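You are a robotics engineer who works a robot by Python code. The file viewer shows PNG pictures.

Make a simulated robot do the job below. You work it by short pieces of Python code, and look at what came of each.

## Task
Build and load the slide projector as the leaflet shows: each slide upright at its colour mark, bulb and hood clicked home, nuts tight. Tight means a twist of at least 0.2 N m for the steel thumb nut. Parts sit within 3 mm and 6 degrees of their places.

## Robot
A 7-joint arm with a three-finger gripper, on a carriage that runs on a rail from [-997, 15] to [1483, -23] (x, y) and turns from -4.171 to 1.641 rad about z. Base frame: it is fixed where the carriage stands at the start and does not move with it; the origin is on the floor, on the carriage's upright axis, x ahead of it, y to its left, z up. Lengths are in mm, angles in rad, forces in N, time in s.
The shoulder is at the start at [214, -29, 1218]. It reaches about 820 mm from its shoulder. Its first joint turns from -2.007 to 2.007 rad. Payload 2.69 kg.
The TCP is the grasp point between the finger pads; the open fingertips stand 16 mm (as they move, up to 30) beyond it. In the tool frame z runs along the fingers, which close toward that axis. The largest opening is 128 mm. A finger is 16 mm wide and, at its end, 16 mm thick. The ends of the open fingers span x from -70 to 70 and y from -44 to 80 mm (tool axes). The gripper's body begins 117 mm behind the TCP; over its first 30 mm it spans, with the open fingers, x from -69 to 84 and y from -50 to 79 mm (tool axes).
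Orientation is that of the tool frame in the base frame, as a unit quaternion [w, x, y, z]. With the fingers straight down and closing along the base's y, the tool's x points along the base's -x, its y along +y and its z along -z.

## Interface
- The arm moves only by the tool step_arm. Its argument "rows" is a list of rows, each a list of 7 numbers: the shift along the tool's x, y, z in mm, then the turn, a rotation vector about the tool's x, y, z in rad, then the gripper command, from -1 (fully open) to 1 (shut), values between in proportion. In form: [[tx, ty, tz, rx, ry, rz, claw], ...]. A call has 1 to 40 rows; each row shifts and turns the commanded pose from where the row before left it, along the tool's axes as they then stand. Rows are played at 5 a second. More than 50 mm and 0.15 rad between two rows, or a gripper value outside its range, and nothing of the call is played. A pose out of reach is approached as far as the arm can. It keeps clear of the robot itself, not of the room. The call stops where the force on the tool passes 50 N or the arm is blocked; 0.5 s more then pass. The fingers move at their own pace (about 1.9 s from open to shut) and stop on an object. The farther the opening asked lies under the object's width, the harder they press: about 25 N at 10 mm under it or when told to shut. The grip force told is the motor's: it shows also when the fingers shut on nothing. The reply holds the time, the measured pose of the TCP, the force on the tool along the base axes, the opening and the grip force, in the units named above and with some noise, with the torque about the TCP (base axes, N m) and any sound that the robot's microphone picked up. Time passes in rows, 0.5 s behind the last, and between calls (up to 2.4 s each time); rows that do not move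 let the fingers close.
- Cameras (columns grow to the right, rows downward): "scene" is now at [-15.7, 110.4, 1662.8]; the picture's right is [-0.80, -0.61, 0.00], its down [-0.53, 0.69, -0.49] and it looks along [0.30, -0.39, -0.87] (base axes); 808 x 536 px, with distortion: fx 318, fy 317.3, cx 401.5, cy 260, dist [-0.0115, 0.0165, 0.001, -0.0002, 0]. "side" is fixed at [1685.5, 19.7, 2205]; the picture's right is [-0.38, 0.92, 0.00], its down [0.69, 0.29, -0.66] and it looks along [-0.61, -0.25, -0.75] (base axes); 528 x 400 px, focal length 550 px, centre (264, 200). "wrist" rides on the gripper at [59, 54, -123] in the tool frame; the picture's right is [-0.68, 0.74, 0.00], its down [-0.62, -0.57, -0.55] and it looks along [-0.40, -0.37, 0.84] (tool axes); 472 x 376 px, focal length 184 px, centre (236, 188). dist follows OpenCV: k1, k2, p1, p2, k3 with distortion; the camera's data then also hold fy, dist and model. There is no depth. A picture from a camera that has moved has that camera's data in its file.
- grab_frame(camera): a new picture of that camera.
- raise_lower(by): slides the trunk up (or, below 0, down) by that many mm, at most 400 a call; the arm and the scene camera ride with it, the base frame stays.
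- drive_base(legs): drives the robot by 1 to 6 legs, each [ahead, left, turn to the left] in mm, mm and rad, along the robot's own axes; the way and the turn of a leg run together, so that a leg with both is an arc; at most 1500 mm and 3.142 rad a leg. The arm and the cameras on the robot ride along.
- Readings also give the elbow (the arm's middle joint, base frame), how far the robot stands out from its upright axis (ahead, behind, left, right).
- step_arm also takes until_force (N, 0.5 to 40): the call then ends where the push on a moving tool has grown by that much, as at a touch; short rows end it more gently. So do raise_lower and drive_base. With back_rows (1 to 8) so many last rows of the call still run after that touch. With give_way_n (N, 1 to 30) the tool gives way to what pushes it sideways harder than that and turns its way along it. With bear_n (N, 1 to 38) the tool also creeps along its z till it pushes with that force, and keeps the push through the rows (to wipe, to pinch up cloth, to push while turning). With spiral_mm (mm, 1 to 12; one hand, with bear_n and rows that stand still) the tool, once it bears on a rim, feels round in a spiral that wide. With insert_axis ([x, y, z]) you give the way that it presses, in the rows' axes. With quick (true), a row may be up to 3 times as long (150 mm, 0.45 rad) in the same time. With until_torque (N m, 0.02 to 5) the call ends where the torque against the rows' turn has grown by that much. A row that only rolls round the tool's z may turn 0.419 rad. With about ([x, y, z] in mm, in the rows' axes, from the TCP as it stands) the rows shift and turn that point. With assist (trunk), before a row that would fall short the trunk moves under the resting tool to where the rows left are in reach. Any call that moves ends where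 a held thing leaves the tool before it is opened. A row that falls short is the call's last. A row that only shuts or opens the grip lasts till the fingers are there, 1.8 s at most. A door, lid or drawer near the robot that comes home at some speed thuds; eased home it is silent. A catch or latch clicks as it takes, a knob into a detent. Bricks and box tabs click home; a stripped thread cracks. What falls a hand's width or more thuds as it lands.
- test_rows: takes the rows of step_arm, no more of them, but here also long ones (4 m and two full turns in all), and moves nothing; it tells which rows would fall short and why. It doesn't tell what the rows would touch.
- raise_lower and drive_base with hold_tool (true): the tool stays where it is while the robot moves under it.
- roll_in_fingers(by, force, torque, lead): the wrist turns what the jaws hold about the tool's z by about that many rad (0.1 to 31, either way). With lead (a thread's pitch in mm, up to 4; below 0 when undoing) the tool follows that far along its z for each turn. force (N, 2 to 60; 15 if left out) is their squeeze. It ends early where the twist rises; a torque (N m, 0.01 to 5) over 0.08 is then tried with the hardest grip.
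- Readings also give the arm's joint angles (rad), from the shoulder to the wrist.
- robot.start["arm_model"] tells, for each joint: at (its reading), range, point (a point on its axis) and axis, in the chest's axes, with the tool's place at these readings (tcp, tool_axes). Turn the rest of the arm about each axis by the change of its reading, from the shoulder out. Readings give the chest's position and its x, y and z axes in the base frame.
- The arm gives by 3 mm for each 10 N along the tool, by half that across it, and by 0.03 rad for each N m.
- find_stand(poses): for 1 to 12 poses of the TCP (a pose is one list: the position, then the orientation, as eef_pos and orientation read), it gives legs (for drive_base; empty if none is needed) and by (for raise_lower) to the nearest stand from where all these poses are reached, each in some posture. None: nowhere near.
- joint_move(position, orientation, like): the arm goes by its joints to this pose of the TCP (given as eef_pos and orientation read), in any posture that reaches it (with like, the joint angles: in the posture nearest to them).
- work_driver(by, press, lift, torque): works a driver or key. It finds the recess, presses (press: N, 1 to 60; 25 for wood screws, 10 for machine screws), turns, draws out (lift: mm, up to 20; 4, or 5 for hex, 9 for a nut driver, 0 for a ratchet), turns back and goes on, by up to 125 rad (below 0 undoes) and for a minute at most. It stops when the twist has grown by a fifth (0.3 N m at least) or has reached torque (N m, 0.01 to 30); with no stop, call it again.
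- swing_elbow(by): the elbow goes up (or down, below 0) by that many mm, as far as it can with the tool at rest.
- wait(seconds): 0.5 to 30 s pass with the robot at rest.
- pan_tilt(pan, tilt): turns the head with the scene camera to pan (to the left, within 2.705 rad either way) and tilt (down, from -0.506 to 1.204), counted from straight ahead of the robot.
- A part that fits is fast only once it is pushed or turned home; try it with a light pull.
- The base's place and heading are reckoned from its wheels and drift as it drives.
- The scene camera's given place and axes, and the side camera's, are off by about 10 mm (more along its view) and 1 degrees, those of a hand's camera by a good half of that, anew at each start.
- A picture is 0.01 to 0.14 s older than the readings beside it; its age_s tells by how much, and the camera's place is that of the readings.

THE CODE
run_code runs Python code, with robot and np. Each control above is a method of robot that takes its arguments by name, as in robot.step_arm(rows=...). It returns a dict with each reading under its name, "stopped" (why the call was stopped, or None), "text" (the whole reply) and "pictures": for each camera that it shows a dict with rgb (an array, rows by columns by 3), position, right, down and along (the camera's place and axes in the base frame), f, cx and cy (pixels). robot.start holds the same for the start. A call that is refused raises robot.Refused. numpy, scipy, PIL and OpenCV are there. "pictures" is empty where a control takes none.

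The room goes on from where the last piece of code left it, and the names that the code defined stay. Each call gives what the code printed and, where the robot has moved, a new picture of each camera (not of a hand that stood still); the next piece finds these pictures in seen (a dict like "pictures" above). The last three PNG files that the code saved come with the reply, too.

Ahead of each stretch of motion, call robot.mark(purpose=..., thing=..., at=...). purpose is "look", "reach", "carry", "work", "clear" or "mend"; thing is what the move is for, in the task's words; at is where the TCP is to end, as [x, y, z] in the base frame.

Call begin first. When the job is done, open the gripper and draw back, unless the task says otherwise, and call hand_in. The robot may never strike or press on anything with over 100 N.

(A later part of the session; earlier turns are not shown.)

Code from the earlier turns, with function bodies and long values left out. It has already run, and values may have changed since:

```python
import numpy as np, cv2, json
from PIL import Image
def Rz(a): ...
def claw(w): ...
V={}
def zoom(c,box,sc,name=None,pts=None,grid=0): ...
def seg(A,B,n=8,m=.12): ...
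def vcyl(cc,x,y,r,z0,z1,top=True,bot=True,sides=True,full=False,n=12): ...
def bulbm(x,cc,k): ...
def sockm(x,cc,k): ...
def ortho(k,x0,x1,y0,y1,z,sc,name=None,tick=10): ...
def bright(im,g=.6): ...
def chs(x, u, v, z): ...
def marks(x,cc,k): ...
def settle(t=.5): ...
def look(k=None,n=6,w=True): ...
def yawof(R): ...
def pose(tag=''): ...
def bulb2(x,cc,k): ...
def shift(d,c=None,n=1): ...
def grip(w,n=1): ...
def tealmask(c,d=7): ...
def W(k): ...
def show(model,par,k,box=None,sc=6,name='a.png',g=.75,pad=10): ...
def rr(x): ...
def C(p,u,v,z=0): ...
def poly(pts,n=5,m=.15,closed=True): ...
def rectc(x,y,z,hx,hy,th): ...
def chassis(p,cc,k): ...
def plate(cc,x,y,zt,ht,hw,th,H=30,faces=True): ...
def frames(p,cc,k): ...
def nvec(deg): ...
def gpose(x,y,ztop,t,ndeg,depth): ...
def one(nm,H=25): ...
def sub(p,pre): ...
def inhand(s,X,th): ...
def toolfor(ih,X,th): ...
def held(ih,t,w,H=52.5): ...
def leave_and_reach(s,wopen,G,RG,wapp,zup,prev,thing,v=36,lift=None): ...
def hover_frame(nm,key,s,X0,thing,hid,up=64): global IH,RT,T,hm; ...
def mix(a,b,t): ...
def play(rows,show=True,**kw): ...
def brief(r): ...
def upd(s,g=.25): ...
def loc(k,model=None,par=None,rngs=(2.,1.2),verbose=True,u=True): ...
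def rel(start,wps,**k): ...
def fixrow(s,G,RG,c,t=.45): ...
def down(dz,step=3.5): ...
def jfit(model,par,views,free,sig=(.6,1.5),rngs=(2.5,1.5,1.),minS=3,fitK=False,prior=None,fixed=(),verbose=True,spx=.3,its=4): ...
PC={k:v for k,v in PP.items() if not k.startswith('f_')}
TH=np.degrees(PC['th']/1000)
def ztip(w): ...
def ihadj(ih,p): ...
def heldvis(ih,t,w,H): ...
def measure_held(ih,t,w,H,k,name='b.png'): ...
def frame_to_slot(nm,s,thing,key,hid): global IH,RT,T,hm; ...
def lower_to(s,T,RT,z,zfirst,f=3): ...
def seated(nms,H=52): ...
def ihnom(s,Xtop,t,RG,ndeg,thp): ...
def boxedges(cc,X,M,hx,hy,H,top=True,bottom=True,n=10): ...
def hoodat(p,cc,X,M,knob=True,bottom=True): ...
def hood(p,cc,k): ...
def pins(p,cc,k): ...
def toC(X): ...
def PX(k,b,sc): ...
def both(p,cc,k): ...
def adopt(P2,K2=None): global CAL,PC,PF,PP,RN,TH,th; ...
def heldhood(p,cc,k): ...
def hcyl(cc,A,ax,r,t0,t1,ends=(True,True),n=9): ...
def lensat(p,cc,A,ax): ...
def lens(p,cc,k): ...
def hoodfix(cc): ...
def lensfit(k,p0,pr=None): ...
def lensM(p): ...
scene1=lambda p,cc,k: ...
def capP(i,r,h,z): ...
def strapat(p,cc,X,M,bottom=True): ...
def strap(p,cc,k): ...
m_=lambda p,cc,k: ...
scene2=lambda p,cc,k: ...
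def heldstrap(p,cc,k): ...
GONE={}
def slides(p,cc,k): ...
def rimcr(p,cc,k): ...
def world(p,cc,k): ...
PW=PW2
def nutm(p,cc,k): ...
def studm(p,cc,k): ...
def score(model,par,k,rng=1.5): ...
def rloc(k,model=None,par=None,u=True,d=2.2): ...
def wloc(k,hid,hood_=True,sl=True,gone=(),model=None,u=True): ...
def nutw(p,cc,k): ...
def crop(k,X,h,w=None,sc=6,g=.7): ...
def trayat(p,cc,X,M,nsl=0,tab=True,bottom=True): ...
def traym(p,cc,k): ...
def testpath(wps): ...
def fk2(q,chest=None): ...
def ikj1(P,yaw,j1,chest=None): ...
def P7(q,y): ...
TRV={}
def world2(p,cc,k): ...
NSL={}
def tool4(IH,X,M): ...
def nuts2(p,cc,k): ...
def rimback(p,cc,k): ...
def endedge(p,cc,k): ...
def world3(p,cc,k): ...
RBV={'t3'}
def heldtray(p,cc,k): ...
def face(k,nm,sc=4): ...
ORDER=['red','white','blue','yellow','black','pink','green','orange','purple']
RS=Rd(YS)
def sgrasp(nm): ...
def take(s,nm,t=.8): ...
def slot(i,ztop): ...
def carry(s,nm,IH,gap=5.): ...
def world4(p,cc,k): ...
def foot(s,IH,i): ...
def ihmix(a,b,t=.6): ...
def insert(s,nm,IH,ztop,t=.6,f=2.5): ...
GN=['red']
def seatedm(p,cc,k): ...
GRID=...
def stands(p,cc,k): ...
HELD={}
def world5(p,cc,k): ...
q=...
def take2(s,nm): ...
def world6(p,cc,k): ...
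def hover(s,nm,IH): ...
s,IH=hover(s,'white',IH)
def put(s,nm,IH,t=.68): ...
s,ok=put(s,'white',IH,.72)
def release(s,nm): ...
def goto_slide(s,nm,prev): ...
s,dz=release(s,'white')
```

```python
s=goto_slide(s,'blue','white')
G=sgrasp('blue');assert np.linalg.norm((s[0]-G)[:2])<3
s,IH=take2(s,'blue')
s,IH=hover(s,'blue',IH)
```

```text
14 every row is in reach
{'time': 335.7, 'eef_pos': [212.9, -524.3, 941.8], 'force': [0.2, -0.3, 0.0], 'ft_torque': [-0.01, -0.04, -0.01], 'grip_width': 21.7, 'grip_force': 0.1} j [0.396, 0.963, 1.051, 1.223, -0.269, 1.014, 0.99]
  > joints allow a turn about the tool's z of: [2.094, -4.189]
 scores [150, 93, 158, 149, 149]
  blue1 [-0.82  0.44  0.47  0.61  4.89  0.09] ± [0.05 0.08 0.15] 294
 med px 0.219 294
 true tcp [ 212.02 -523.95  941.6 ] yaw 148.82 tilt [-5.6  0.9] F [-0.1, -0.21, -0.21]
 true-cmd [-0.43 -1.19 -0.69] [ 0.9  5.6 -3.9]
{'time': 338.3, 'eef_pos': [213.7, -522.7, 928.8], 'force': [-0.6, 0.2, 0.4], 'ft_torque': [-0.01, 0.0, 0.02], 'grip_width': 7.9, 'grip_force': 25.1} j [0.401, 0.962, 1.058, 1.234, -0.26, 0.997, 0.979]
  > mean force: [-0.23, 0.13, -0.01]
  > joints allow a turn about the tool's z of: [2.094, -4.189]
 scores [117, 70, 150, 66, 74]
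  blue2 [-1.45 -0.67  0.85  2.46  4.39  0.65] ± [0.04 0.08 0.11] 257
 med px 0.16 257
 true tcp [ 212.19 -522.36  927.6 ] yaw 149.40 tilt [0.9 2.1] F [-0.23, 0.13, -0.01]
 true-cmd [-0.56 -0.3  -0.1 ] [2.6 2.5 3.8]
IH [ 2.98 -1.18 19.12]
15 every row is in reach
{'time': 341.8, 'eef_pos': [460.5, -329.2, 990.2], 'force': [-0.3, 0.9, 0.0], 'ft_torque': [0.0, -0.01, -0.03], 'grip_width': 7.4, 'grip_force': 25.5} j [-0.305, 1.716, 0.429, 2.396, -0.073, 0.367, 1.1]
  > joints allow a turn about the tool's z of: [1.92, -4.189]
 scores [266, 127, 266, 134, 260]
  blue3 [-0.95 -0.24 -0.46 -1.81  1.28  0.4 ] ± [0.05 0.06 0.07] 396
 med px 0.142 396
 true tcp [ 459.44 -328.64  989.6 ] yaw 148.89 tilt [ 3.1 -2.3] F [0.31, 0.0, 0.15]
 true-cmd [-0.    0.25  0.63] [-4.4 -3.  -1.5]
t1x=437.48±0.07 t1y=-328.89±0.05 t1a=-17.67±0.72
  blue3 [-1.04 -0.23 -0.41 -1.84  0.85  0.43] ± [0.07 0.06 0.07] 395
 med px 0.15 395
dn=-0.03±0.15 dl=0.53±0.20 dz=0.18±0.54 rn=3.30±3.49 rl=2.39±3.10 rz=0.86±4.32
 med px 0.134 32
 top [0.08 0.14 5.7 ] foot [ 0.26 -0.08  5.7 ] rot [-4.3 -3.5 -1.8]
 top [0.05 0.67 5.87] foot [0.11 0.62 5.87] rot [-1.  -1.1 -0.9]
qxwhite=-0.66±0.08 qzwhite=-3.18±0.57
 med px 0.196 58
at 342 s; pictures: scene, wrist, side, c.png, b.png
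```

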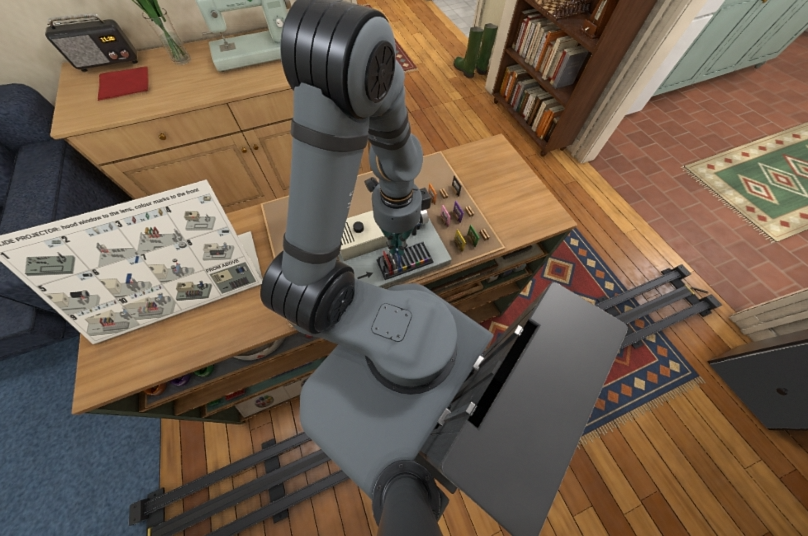

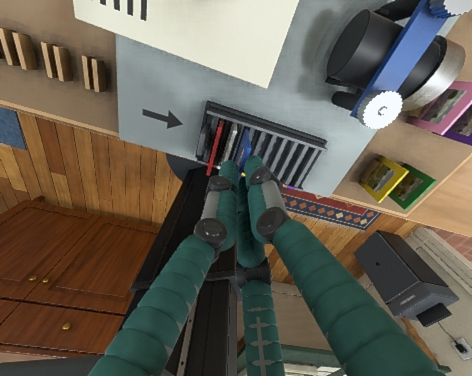

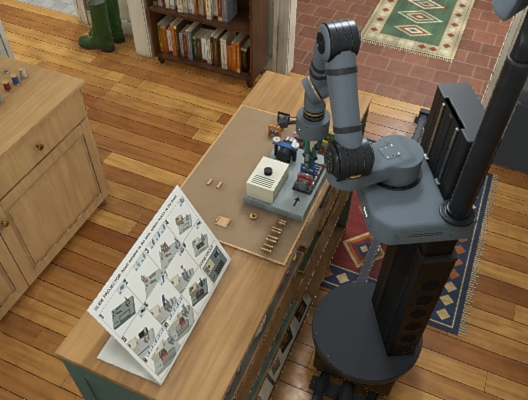

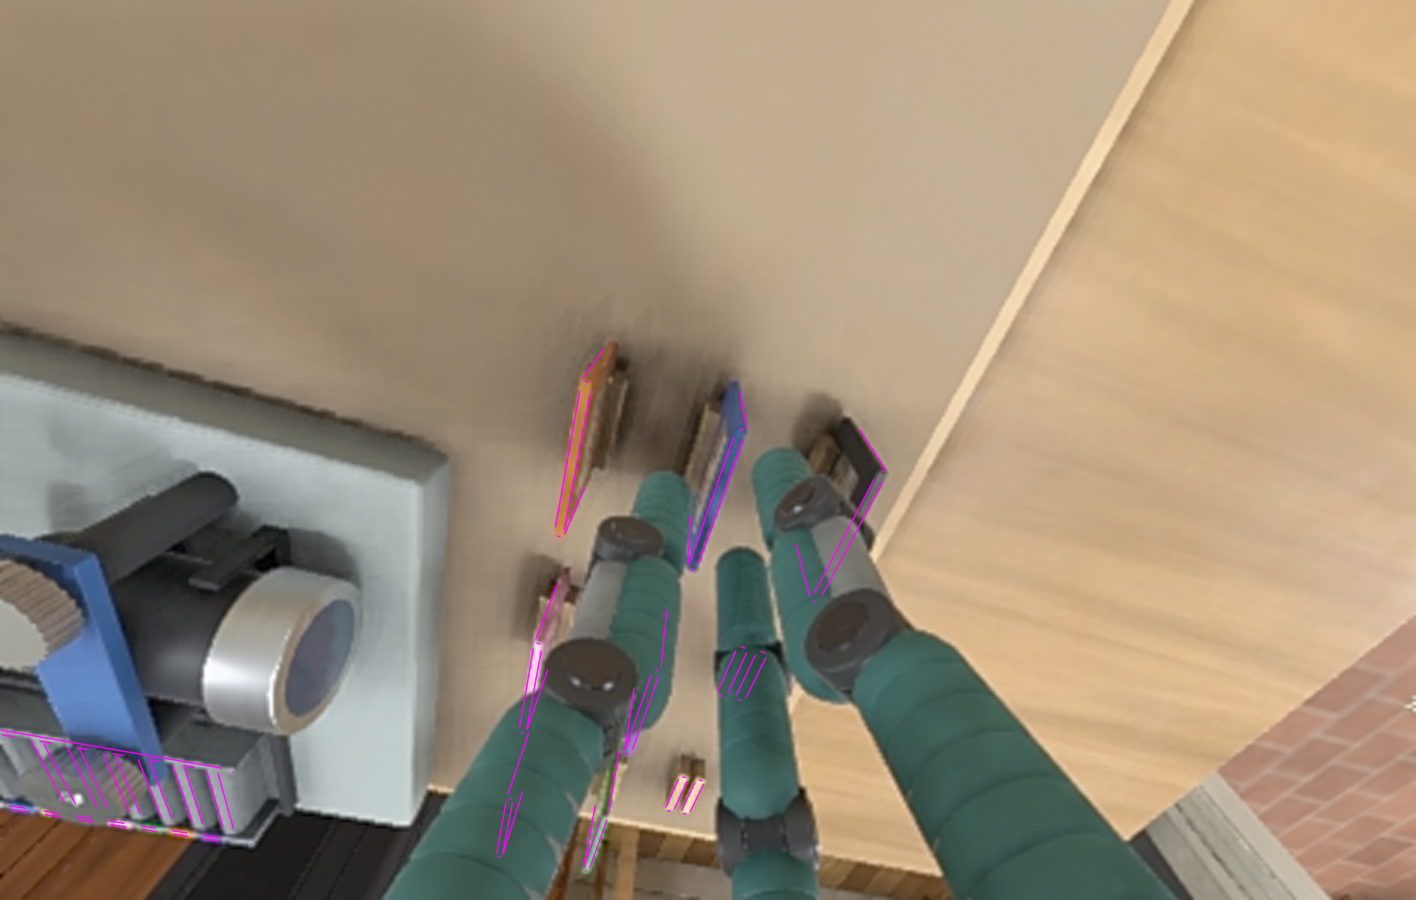

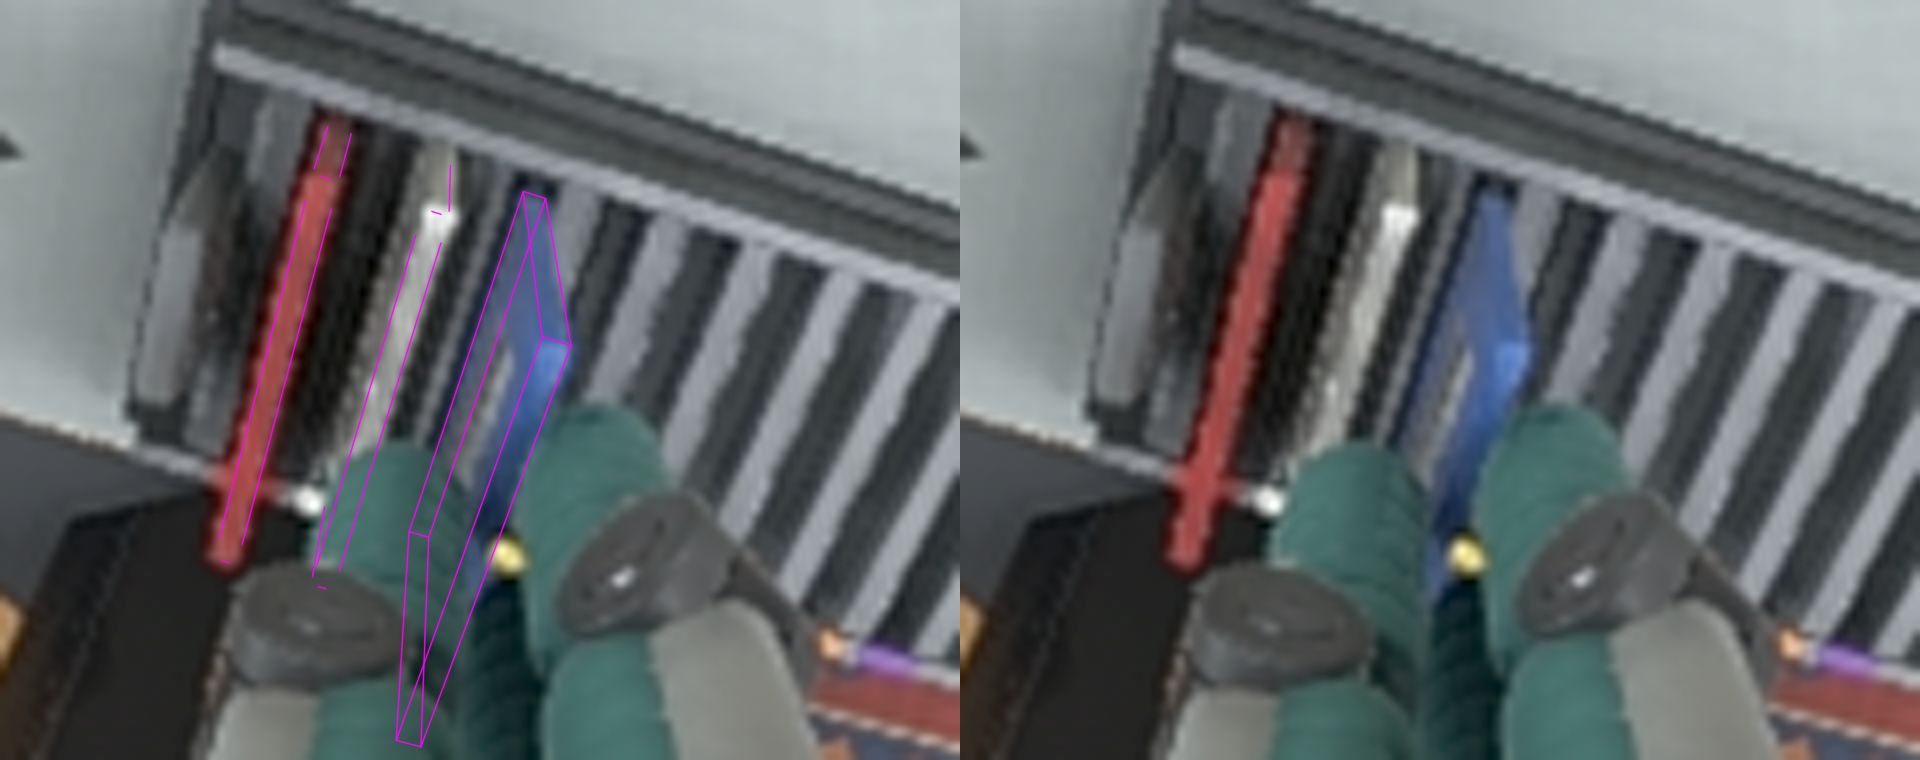

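```python
s,ok=put(s,'blue',IH,.6)
if ok: s,dz=release(s,'blue')
```

```text
{'time': 344.0, 'eef_pos': [460.6, -330.3, 971.5], 'force': [-1.0, -0.4, -0.8], 'ft_torque': [0.01, 0.01, 0.02], 'grip_width': 7.4, 'grip_force': 24.8} j [-0.318, 1.724, 0.496, 2.395, -0.052, 0.291, 1.119]
  > joints allow a turn about the tool's z of: [1.92, -4.189]
 scores [250, 243, 119, 251, 115]
  blue4 [ 0.42  1.13  0.26 -1.34 -0.01  0.39] ± [0.05 0.05 0.07] 364
 med px 0.133 364
 true tcp [ 459.79 -328.93  972.28] yaw 148.88 tilt [ 4.9 -2.3] F None
 true-cmd [0.43 0.3  0.2 ] [-4.3 -5.1 -2. ]
 top [  0.53   0.17 -11.57] foot [  0.7    0.05 -11.57] rot [-2.3 -3.5 -1.3]
top z 953.2760899688569 stopped None
 scores [239, 153, 226, 239, 110]
  blue5 [ 0.45  0.57  1.06 -2.15  0.4   0.15] ± [0.05 0.05 0.07] 342
 med px 0.138 342
 true tcp [ 458.93 -328.31  972.53] yaw 148.86 tilt [ 4.5 -2.5] F [0.07, -0.25, -0.33]
qxblue=0.02±0.10 qzblue=1.05±0.44
 med px 0.371 49
at 345 s; pictures: scene, wrist, side, a.png
```

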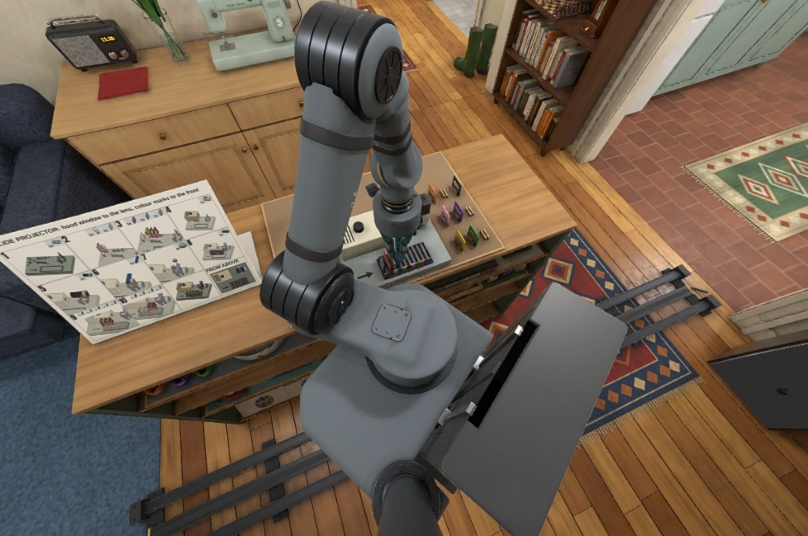

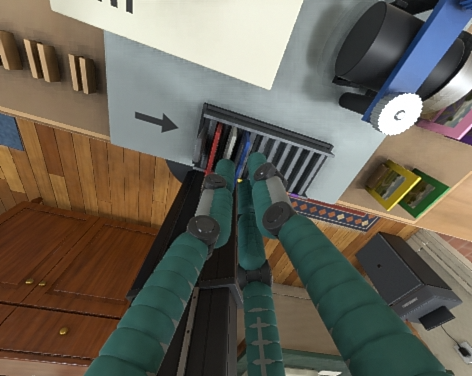

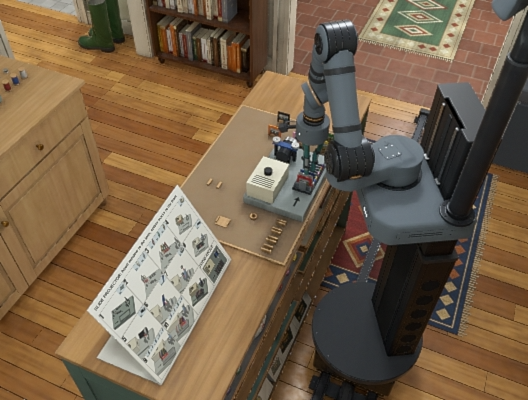

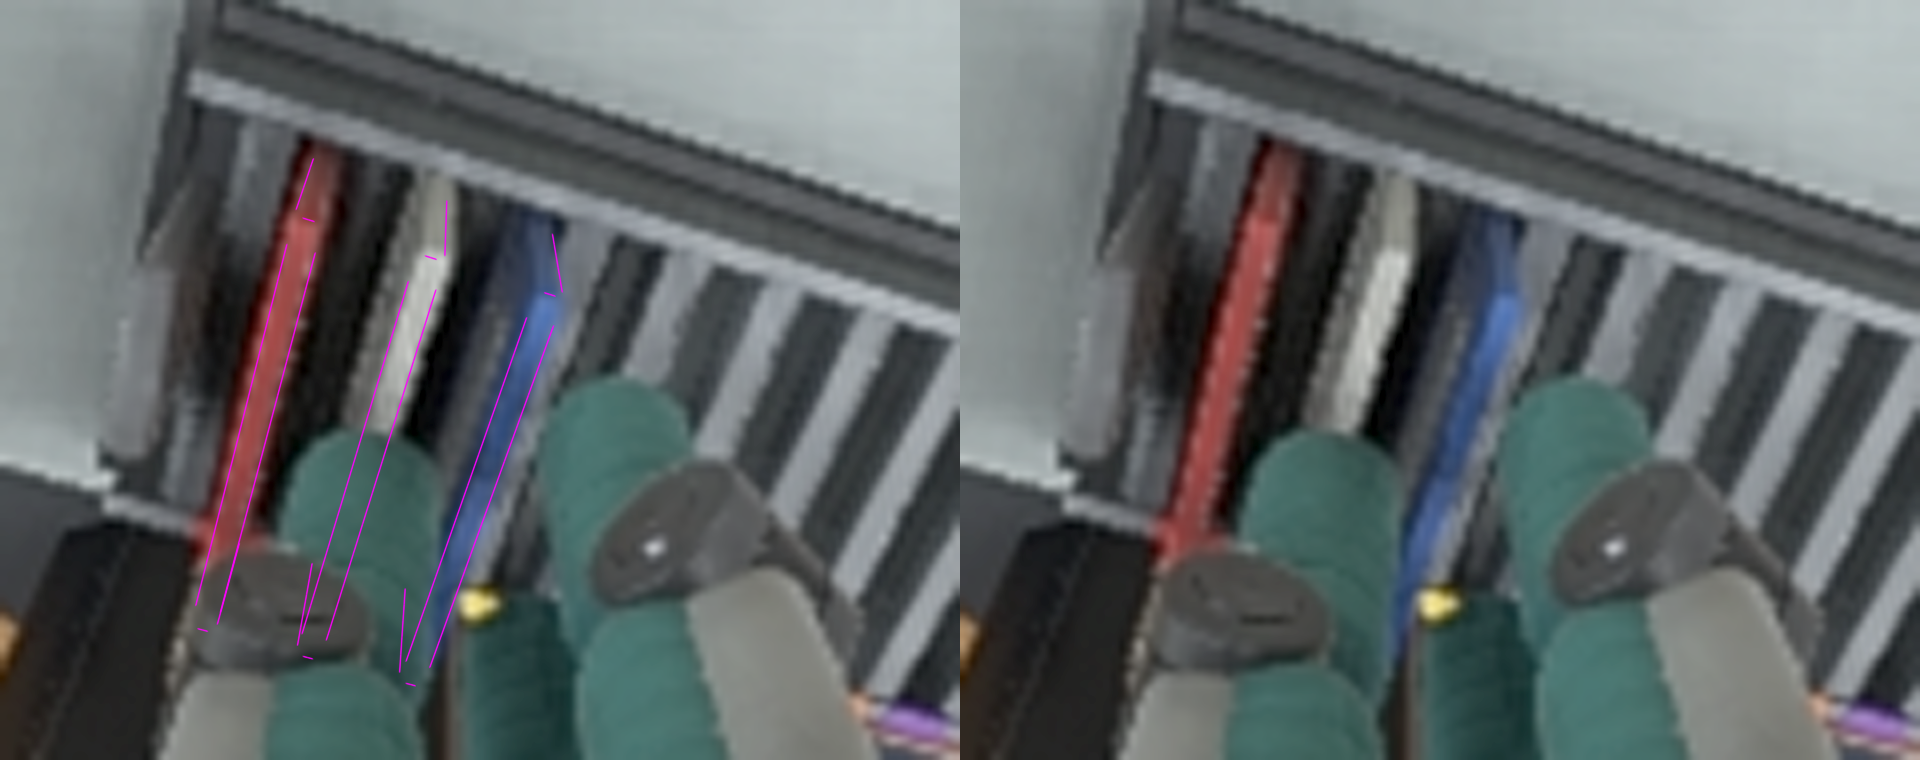

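```python
def world5(p,cc,k): return world(p,cc,k)+stands(p,cc,k)
s=goto_slide(s,'yellow','blue')
G=sgrasp('yellow');assert np.linalg.norm((s[0]-G)[:2])<3
s,IH=take2(s,'yellow')
s,IH=hover(s,'yellow',IH)
```

```text
10 every row is in reach
{'time': 347.1, 'eef_pos': [257.7, -334.8, 941.9], 'force': [-0.9, 0.2, -0.5], 'ft_torque': [-0.01, 0.02, 0.04], 'grip_width': 22.6, 'grip_force': 0.1} j [0.171, 1.55, 0.777, 1.895, -0.143, 0.546, 0.763]
  > joints allow a turn about the tool's z of: [2.269, -3.84]
 scores [54, 44, 155, 48, 47]
  yellow1 [-1.63  1.28  0.54  2.03  9.58  0.03] ± [0.06 0.09 0.16] 211
 med px 0.146 211
 true tcp [ 258.36 -334.14  942.04] yaw 148.83 tilt [-9.7  4.5] F [0.17, -0.48, 0.19]
 true-cmd [-0.26 -0.54 -0.25] [ 4.5  9.8 -3.9]
{'time': 349.5, 'eef_pos': [259.3, -335.2, 927.8], 'force': [0.2, 0.4, 0.0], 'ft_torque': [0.0, 0.04, 0.01], 'grip_width': 8.1, 'grip_force': 24.7} j [0.173, 1.553, 0.817, 1.892, -0.12, 0.511, 0.745]
  > mean force: [0.08, 0.23, 0.12]
  > joints allow a turn about the tool's z of: [2.269, -3.84]
 scores [136, 54, 43, 135, 93]
  yellow2 [ 0.12  0.94 -0.97  1.74 11.02  0.06] ± [0.08 0.07 0.17] 194
 med px 0.162 194
 true tcp [ 259.27 -333.79  927.98] yaw 149.28 tilt [-2.5  2.3] F [0.08, 0.23, 0.12]
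 true-cmd [ 0.4  -0.47  0.54] [5.  8.4 1.7]
IH [ 2.69 -1.69 19.49]
11 every row is in reach
{'time': 352.1, 'eef_pos': [448.2, -329.7, 990.4], 'force': [-0.1, -0.1, -0.7], 'ft_torque': [-0.02, -0.02, 0.04], 'grip_width': 8.1, 'grip_force': 24.3} j [-0.248, 1.688, 0.41, 2.391, -0.089, 0.394, 1.068]
  > joints allow a turn about the tool's z of: [1.92, -4.014]
 scores [232, 195, 198, 232, 110]
  yellow3 [-0.28  0.96 -0.67 -0.96 -1.25 -0.66] ± [0.06 0.06 0.08] 345
 med px 0.15 345
 true tcp [ 447.45 -328.53  990.42] yaw 148.88 tilt [ 2.4 -2. ] F [-0.01, 0.18, -0.08]
 true-cmd [0.68 0.69 1.08] [-4.3 -2.4 -1.8]
t1x=437.50±0.07 t1y=-328.89±0.06 t1a=-17.63±0.73
  yellow3 [-0.27  0.96 -0.69 -0.95 -1.15 -0.66] ± [0.08 0.06 0.08] 344
 med px 0.149 344
dn=-0.12±0.13 dl=0.08±0.20 dz=0.17±0.53 rn=1.33±3.52 rl=1.49±2.58 rz=1.34±4.14
 med px 0.089 38
 top [0.71 0.61 6.08] foot [0.83 0.4  6.08] rot [-4.2 -2.4 -1.8]
 top [0.59 0.69 6.24] foot [0.64 0.55 6.24] rot [-2.9 -0.9 -0.5]
qxblue=-0.27±0.09 qzblue=2.09±0.68
 med px 0.33 87
at 353 s; pictures: scene, wrist, side, c.png, b.png
```

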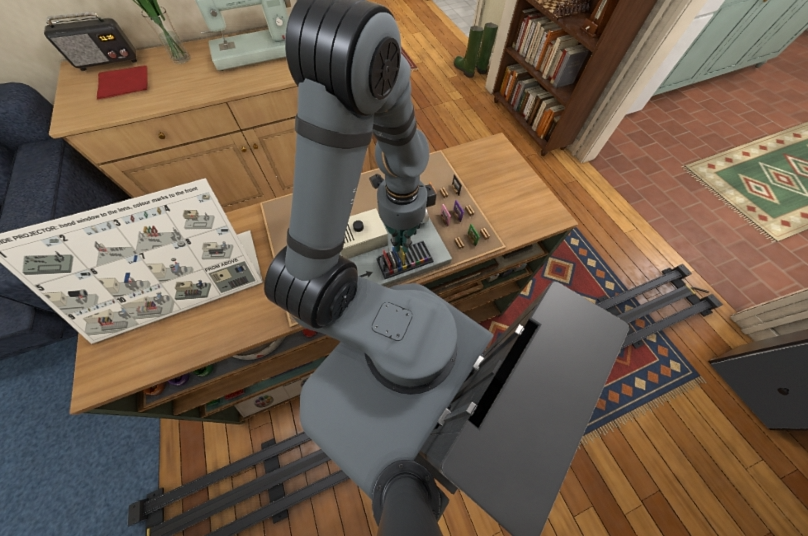

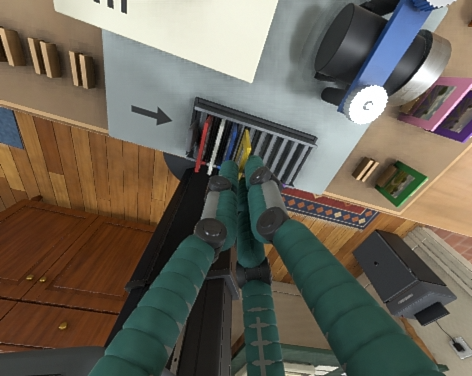

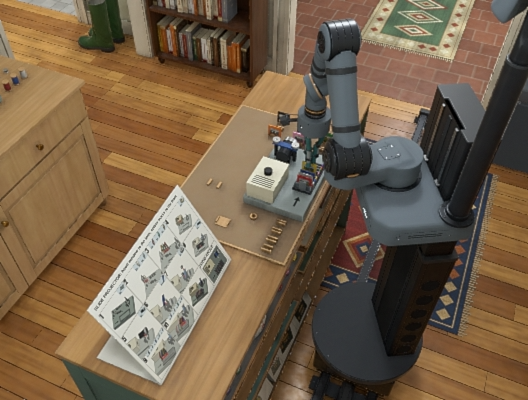

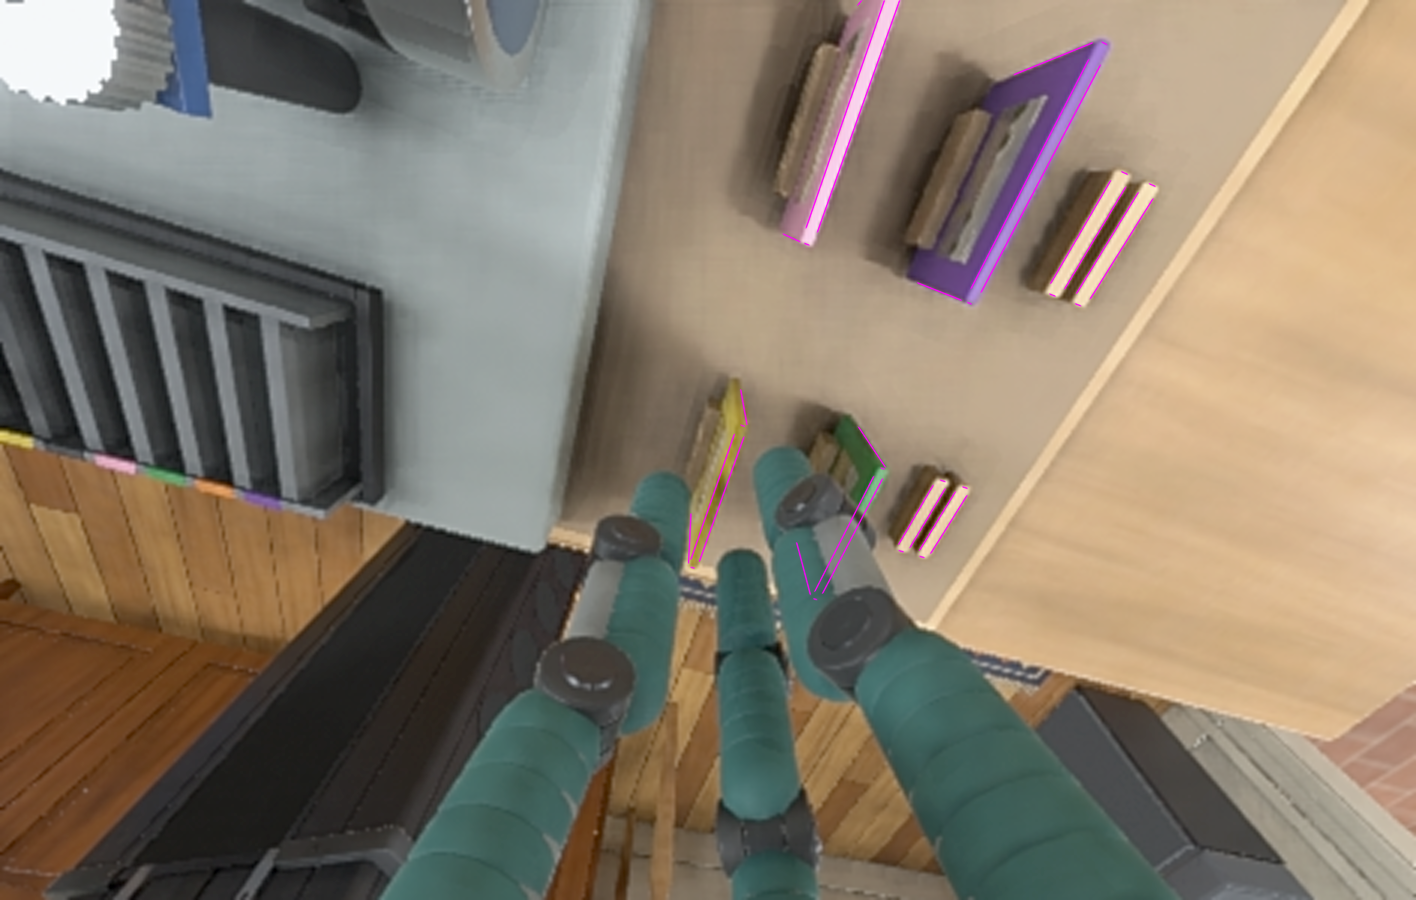

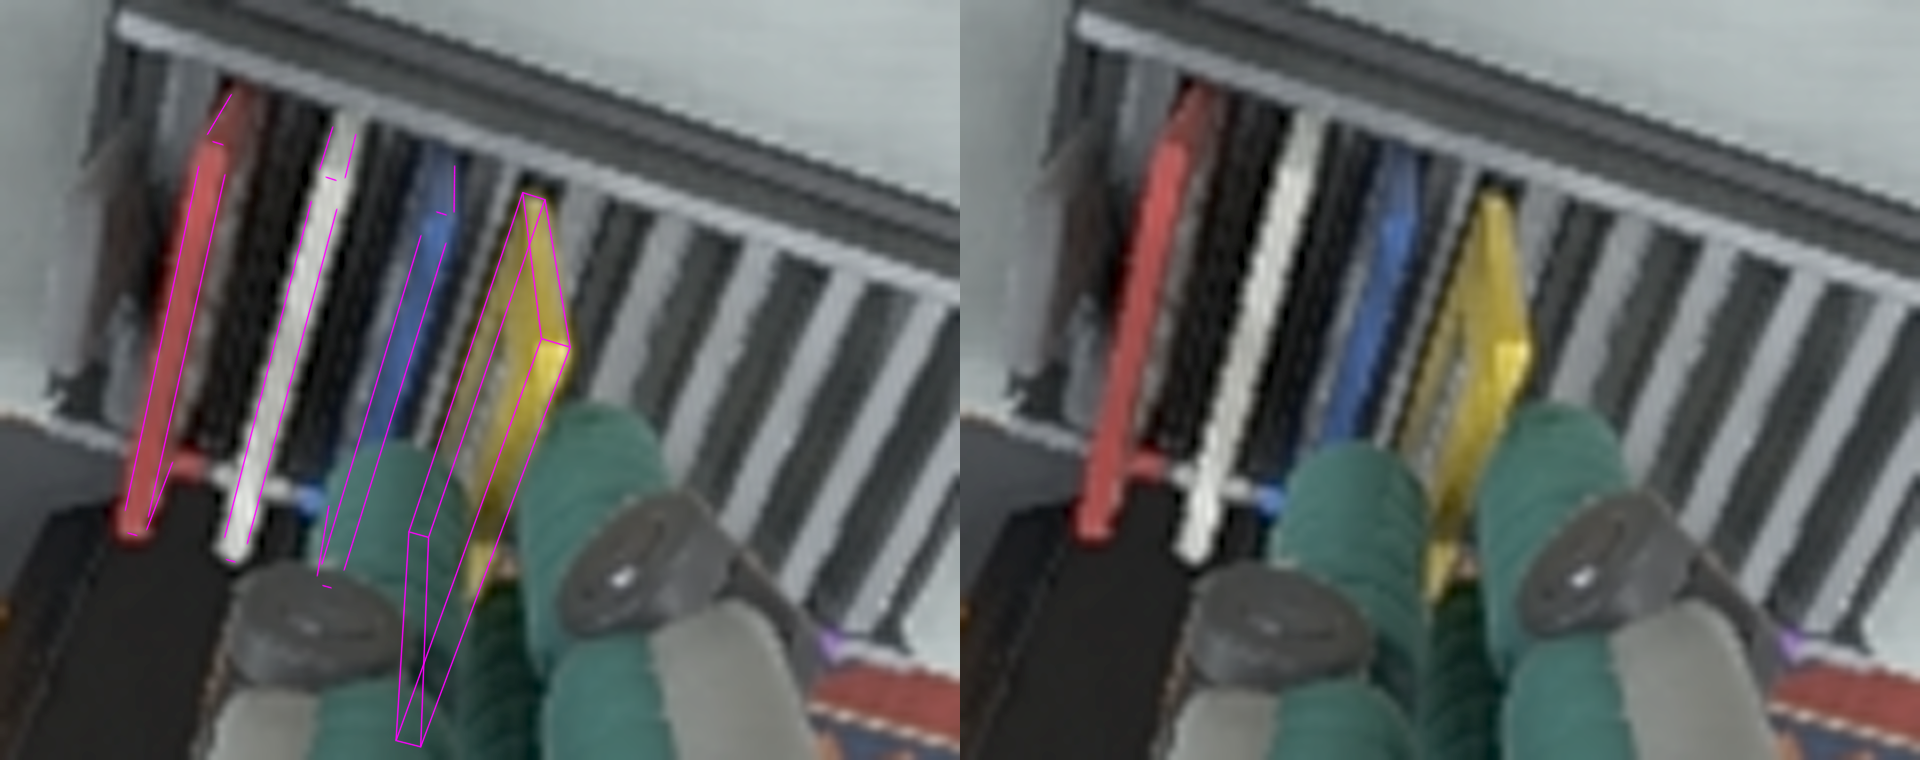

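```python
s,ok=put(s,'yellow',IH,.6)
if ok: s,dz=release(s,'yellow')
def world5(p,cc,k): return (world2(p,cc,k) if k[:-1] in('yellow','green','white') else world(p,cc,k))+stands(p,cc,k)
fr=['g_i','g_o','g_l','g_z','g_x','g_y']
q,_=jfit(world5,PW,['white1','white2','yellow1','yellow2','blue1','blue2'],fr,sig=(1.2,2),rngs=(2,1.3,1))
for n_ in fr:PW[n_]=q[n_]
```

```text
{'time': 354.3, 'eef_pos': [445.6, -330.1, 972.8], 'force': [0.7, -0.3, -0.2], 'ft_torque': [-0.03, -0.07, 0.02], 'grip_width': 8.1, 'grip_force': 24.9} j [-0.255, 1.696, 0.478, 2.388, -0.065, 0.321, 1.082]
  > joints allow a turn about the tool's z of: [1.92, -4.189]
 scores [216, 112, 216, 216, 93]
  yellow4 [-0.2   0.58  0.62 -0.71 -0.46  1.61] ± [0.05 0.05 0.06] 307
 med px 0.163 307
 true tcp [ 446.16 -329.32  973.01] yaw 148.91 tilt [ 3.2 -1.3] F None
 true-cmd [-0.35  0.21  1.09] [-4.7 -3.3 -1.4]
 top [ -0.63  -0.13 -11.22] foot [ -0.52  -0.27 -11.22] rot [-2.8 -2.4 -0.6]
top z 953.6255600736752 stopped None
 scores [210, 114, 194, 96, 99]
  yellow5 [-0.09 -0.1   0.31 -2.3  -1.45 -1.59] ± [0.05 0.05 0.07] 294
 med px 0.154 294
 true tcp [ 446.03 -329.26  972.83] yaw 148.87 tilt [7.1 6.1] F [0.15, -0.05, -0.1]
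qxyellow=-0.26±0.09 qzyellow=-1.59±0.48
 med px 0.325 96
g_i=2.07±0.03 g_o=7.02±0.03 g_l=15.87±0.03 g_z=872.13±0.12 g_x=217.08±0.06 g_y=-427.88±0.04
  white1 [-0.83 -0.4  -0.41 -0.37 -0.15 -0.57] ± [0.07 0.1  0.13] 184
  white2 [-1.12  0.45  0.15 -0.33 -0.26 -0.12] ± [0.06 0.08 0.13] 165
  yellow1 [-2.13  1.44  0.02 -0.57 -0.68  0.22] ± [0.05 0.05 0.06] 351
  yellow2 [-0.47  1.14 -1.58 -1.14 -0.48  1.55] ± [0.04 0.04 0.06] 312
  blue1 [-0.99  0.5   0.26 -2.99  0.79 -0.53] ± [0.07 0.09 0.15] 189
  blue2 [-1.6  -0.62  0.77 -1.09  0.02 -0.4 ] ± [0.06 0.09 0.11] 155
 med px 0.117 1356
at 355 s; pictures: scene, wrist, side, a.png
```

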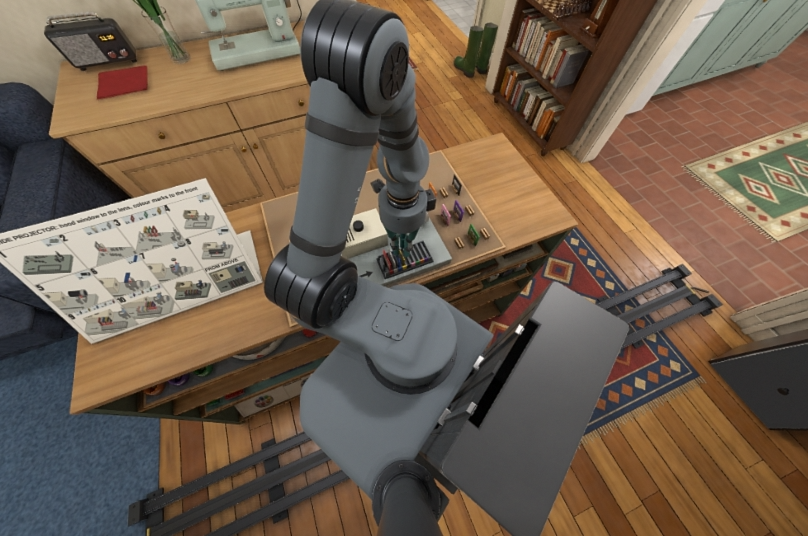

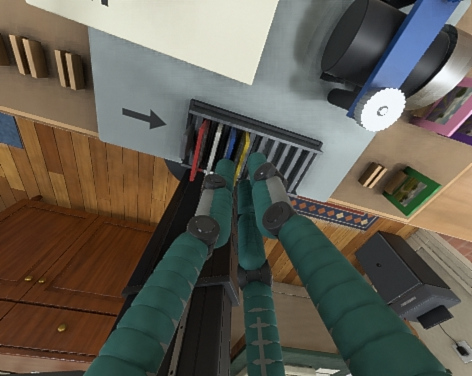

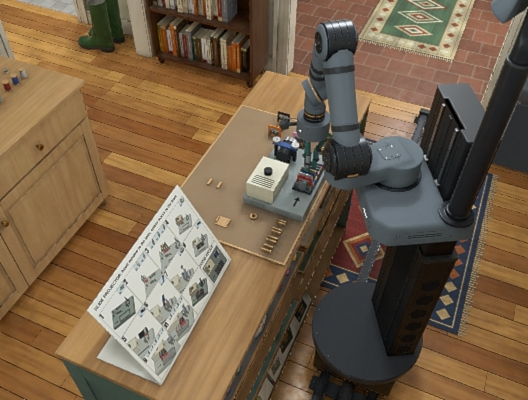

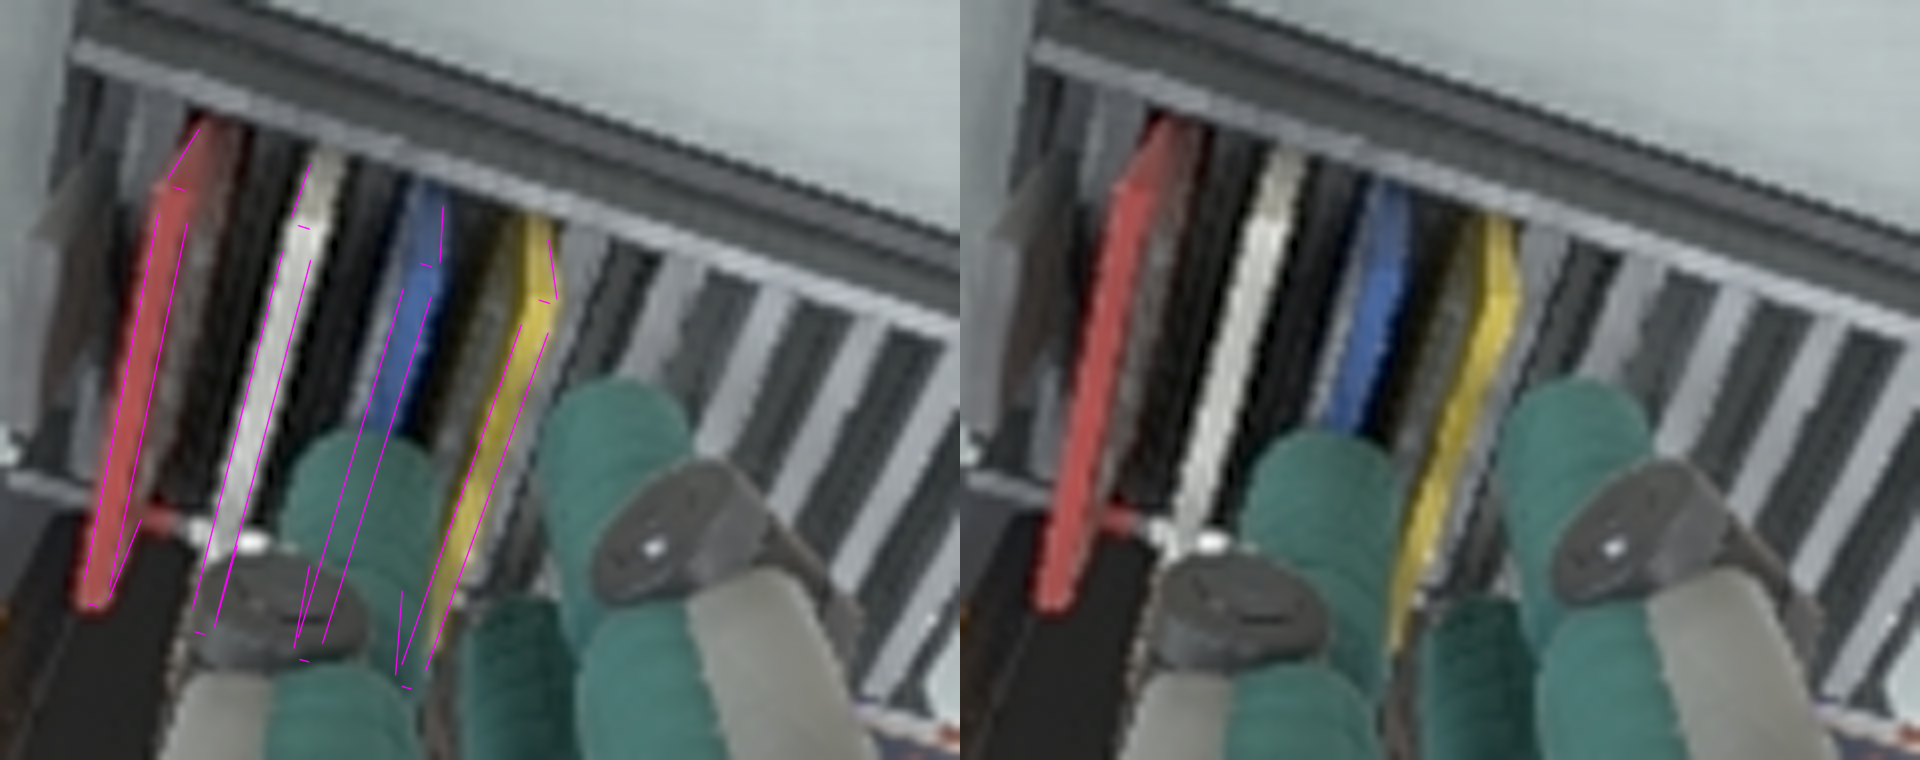

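```python
s=goto_slide(s,'black','yellow')
G=sgrasp('black');assert np.linalg.norm((s[0]-G)[:2])<3
s,IH0=take2(s,'black')
IHs=measure_held(IH0,2.9,49.6,50.,'black2',name='a.png')
s,IH=hover(s,'black',IH0)
```

```text
14 every row is in reach
{'time': 358.2, 'eef_pos': [170.5, -522.7, 940.8], 'force': [-0.6, -0.6, 0.4], 'ft_torque': [0.01, 0.0, 0.02], 'grip_width': 21.3, 'grip_force': 0.0} j [0.571, 0.812, 1.11, 1.117, -0.291, 1.08, 0.949]
  > joints allow a turn about the tool's z of: [2.269, -4.189]
 scores [152, 56, 175, 155, 69]
  black1 [-1.6   1.02 -0.25 -1.24  1.08 -0.27] ± [0.08 0.09 0.14] 253
 med px 0.161 253
 true tcp [ 169.71 -522.43  941.12] yaw 148.82 tilt [3.1 3.5] F [0.44, 0.16, -0.02]
 true-cmd [ 0.24 -0.29 -1.17] [ 3.5 -3.1 -4. ]
{'time': 360.5, 'eef_pos': [169.2, -522.3, 925.6], 'force': [-0.2, 0.1, 0.0], 'ft_torque': [-0.03, 0.02, -0.02], 'grip_width': 8.0, 'grip_force': 24.6} j [0.56, 0.826, 1.138, 1.121, -0.272, 1.033, 0.946]
  > mean force: [0.08, -0.28, 0.62]
  > joints allow a turn about the tool's z of: [2.094, -4.189]
 scores [152, 38, 151, 152, 144]
  black2 [-0.31  0.37  0.18 -3.64  3.49 -1.47] ± [0.09 0.09 0.16] 209
 med px 0.143 209
 true tcp [ 169.89 -522.72  927.04] yaw 149.40 tilt [-0.6 -4.5] F [0.08, -0.28, 0.62]
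 true-cmd [ 0.6  -0.74 -0.95] [-2.4 -1.3  3.7]
IH [ 2.42 -2.15 18.56]
dn=0.05±0.14 dl=0.26±0.24 dz=0.04±0.54 rn=-3.08±4.48 rl=8.41±3.21 rz=3.19±4.39
 med px 0.189 33
15 every row is in reach
{'time': 363.9, 'eef_pos': [436.1, -330.3, 988.9], 'force': [0.0, -0.4, 0.5], 'ft_torque': [-0.04, 0.02, 0.02], 'grip_width': 7.9, 'grip_force': 24.3} j [-0.194, 1.663, 0.45, 2.391, -0.072, 0.346, 1.049]
  > joints allow a turn about the tool's z of: [1.92, -4.014]
 scores [218, 209, 124, 219, 98]
  black3 [ 0.22  1.   -0.56 -1.93 -0.35 -0.22] ± [0.06 0.06 0.07] 327
 med px 0.162 327
 true tcp [ 435.12 -329.32  989.76] yaw 148.88 tilt [ 1.1 -4.1] F [-0.09, 0.15, 0.03]
 true-cmd [0.91 0.08 1.35] [ 0.4 -1.1 -1.9]
t1x=437.55±0.08 t1y=-328.90±0.06 t1a=-17.58±0.75
  black3 [ 0.31  1.   -0.58 -1.83  0.17 -0.11] ± [0.09 0.07 0.08] 329
 med px 0.168 329
dn=0.14±0.17 dl=0.14±0.20 dz=0.11±0.55 rn=-9.41±3.87 rl=-13.02±4.14 rz=-2.76±4.56
 med px 0.238 25
 top [0.96 0.1  6.33] foot [0.99 0.12 6.33] rot [ 0.5 -0.6 -1.8]
 top [1.1  0.24 6.43] foot [ 1.78 -0.21  6.44] rot [ -8.9 -13.6  -4.6]
qxyellow=-0.29±0.08 qzyellow=1.48±0.50
 med px 0.239 122
at 364 s; pictures: scene, wrist, side, c.png, a.png, b.png
```

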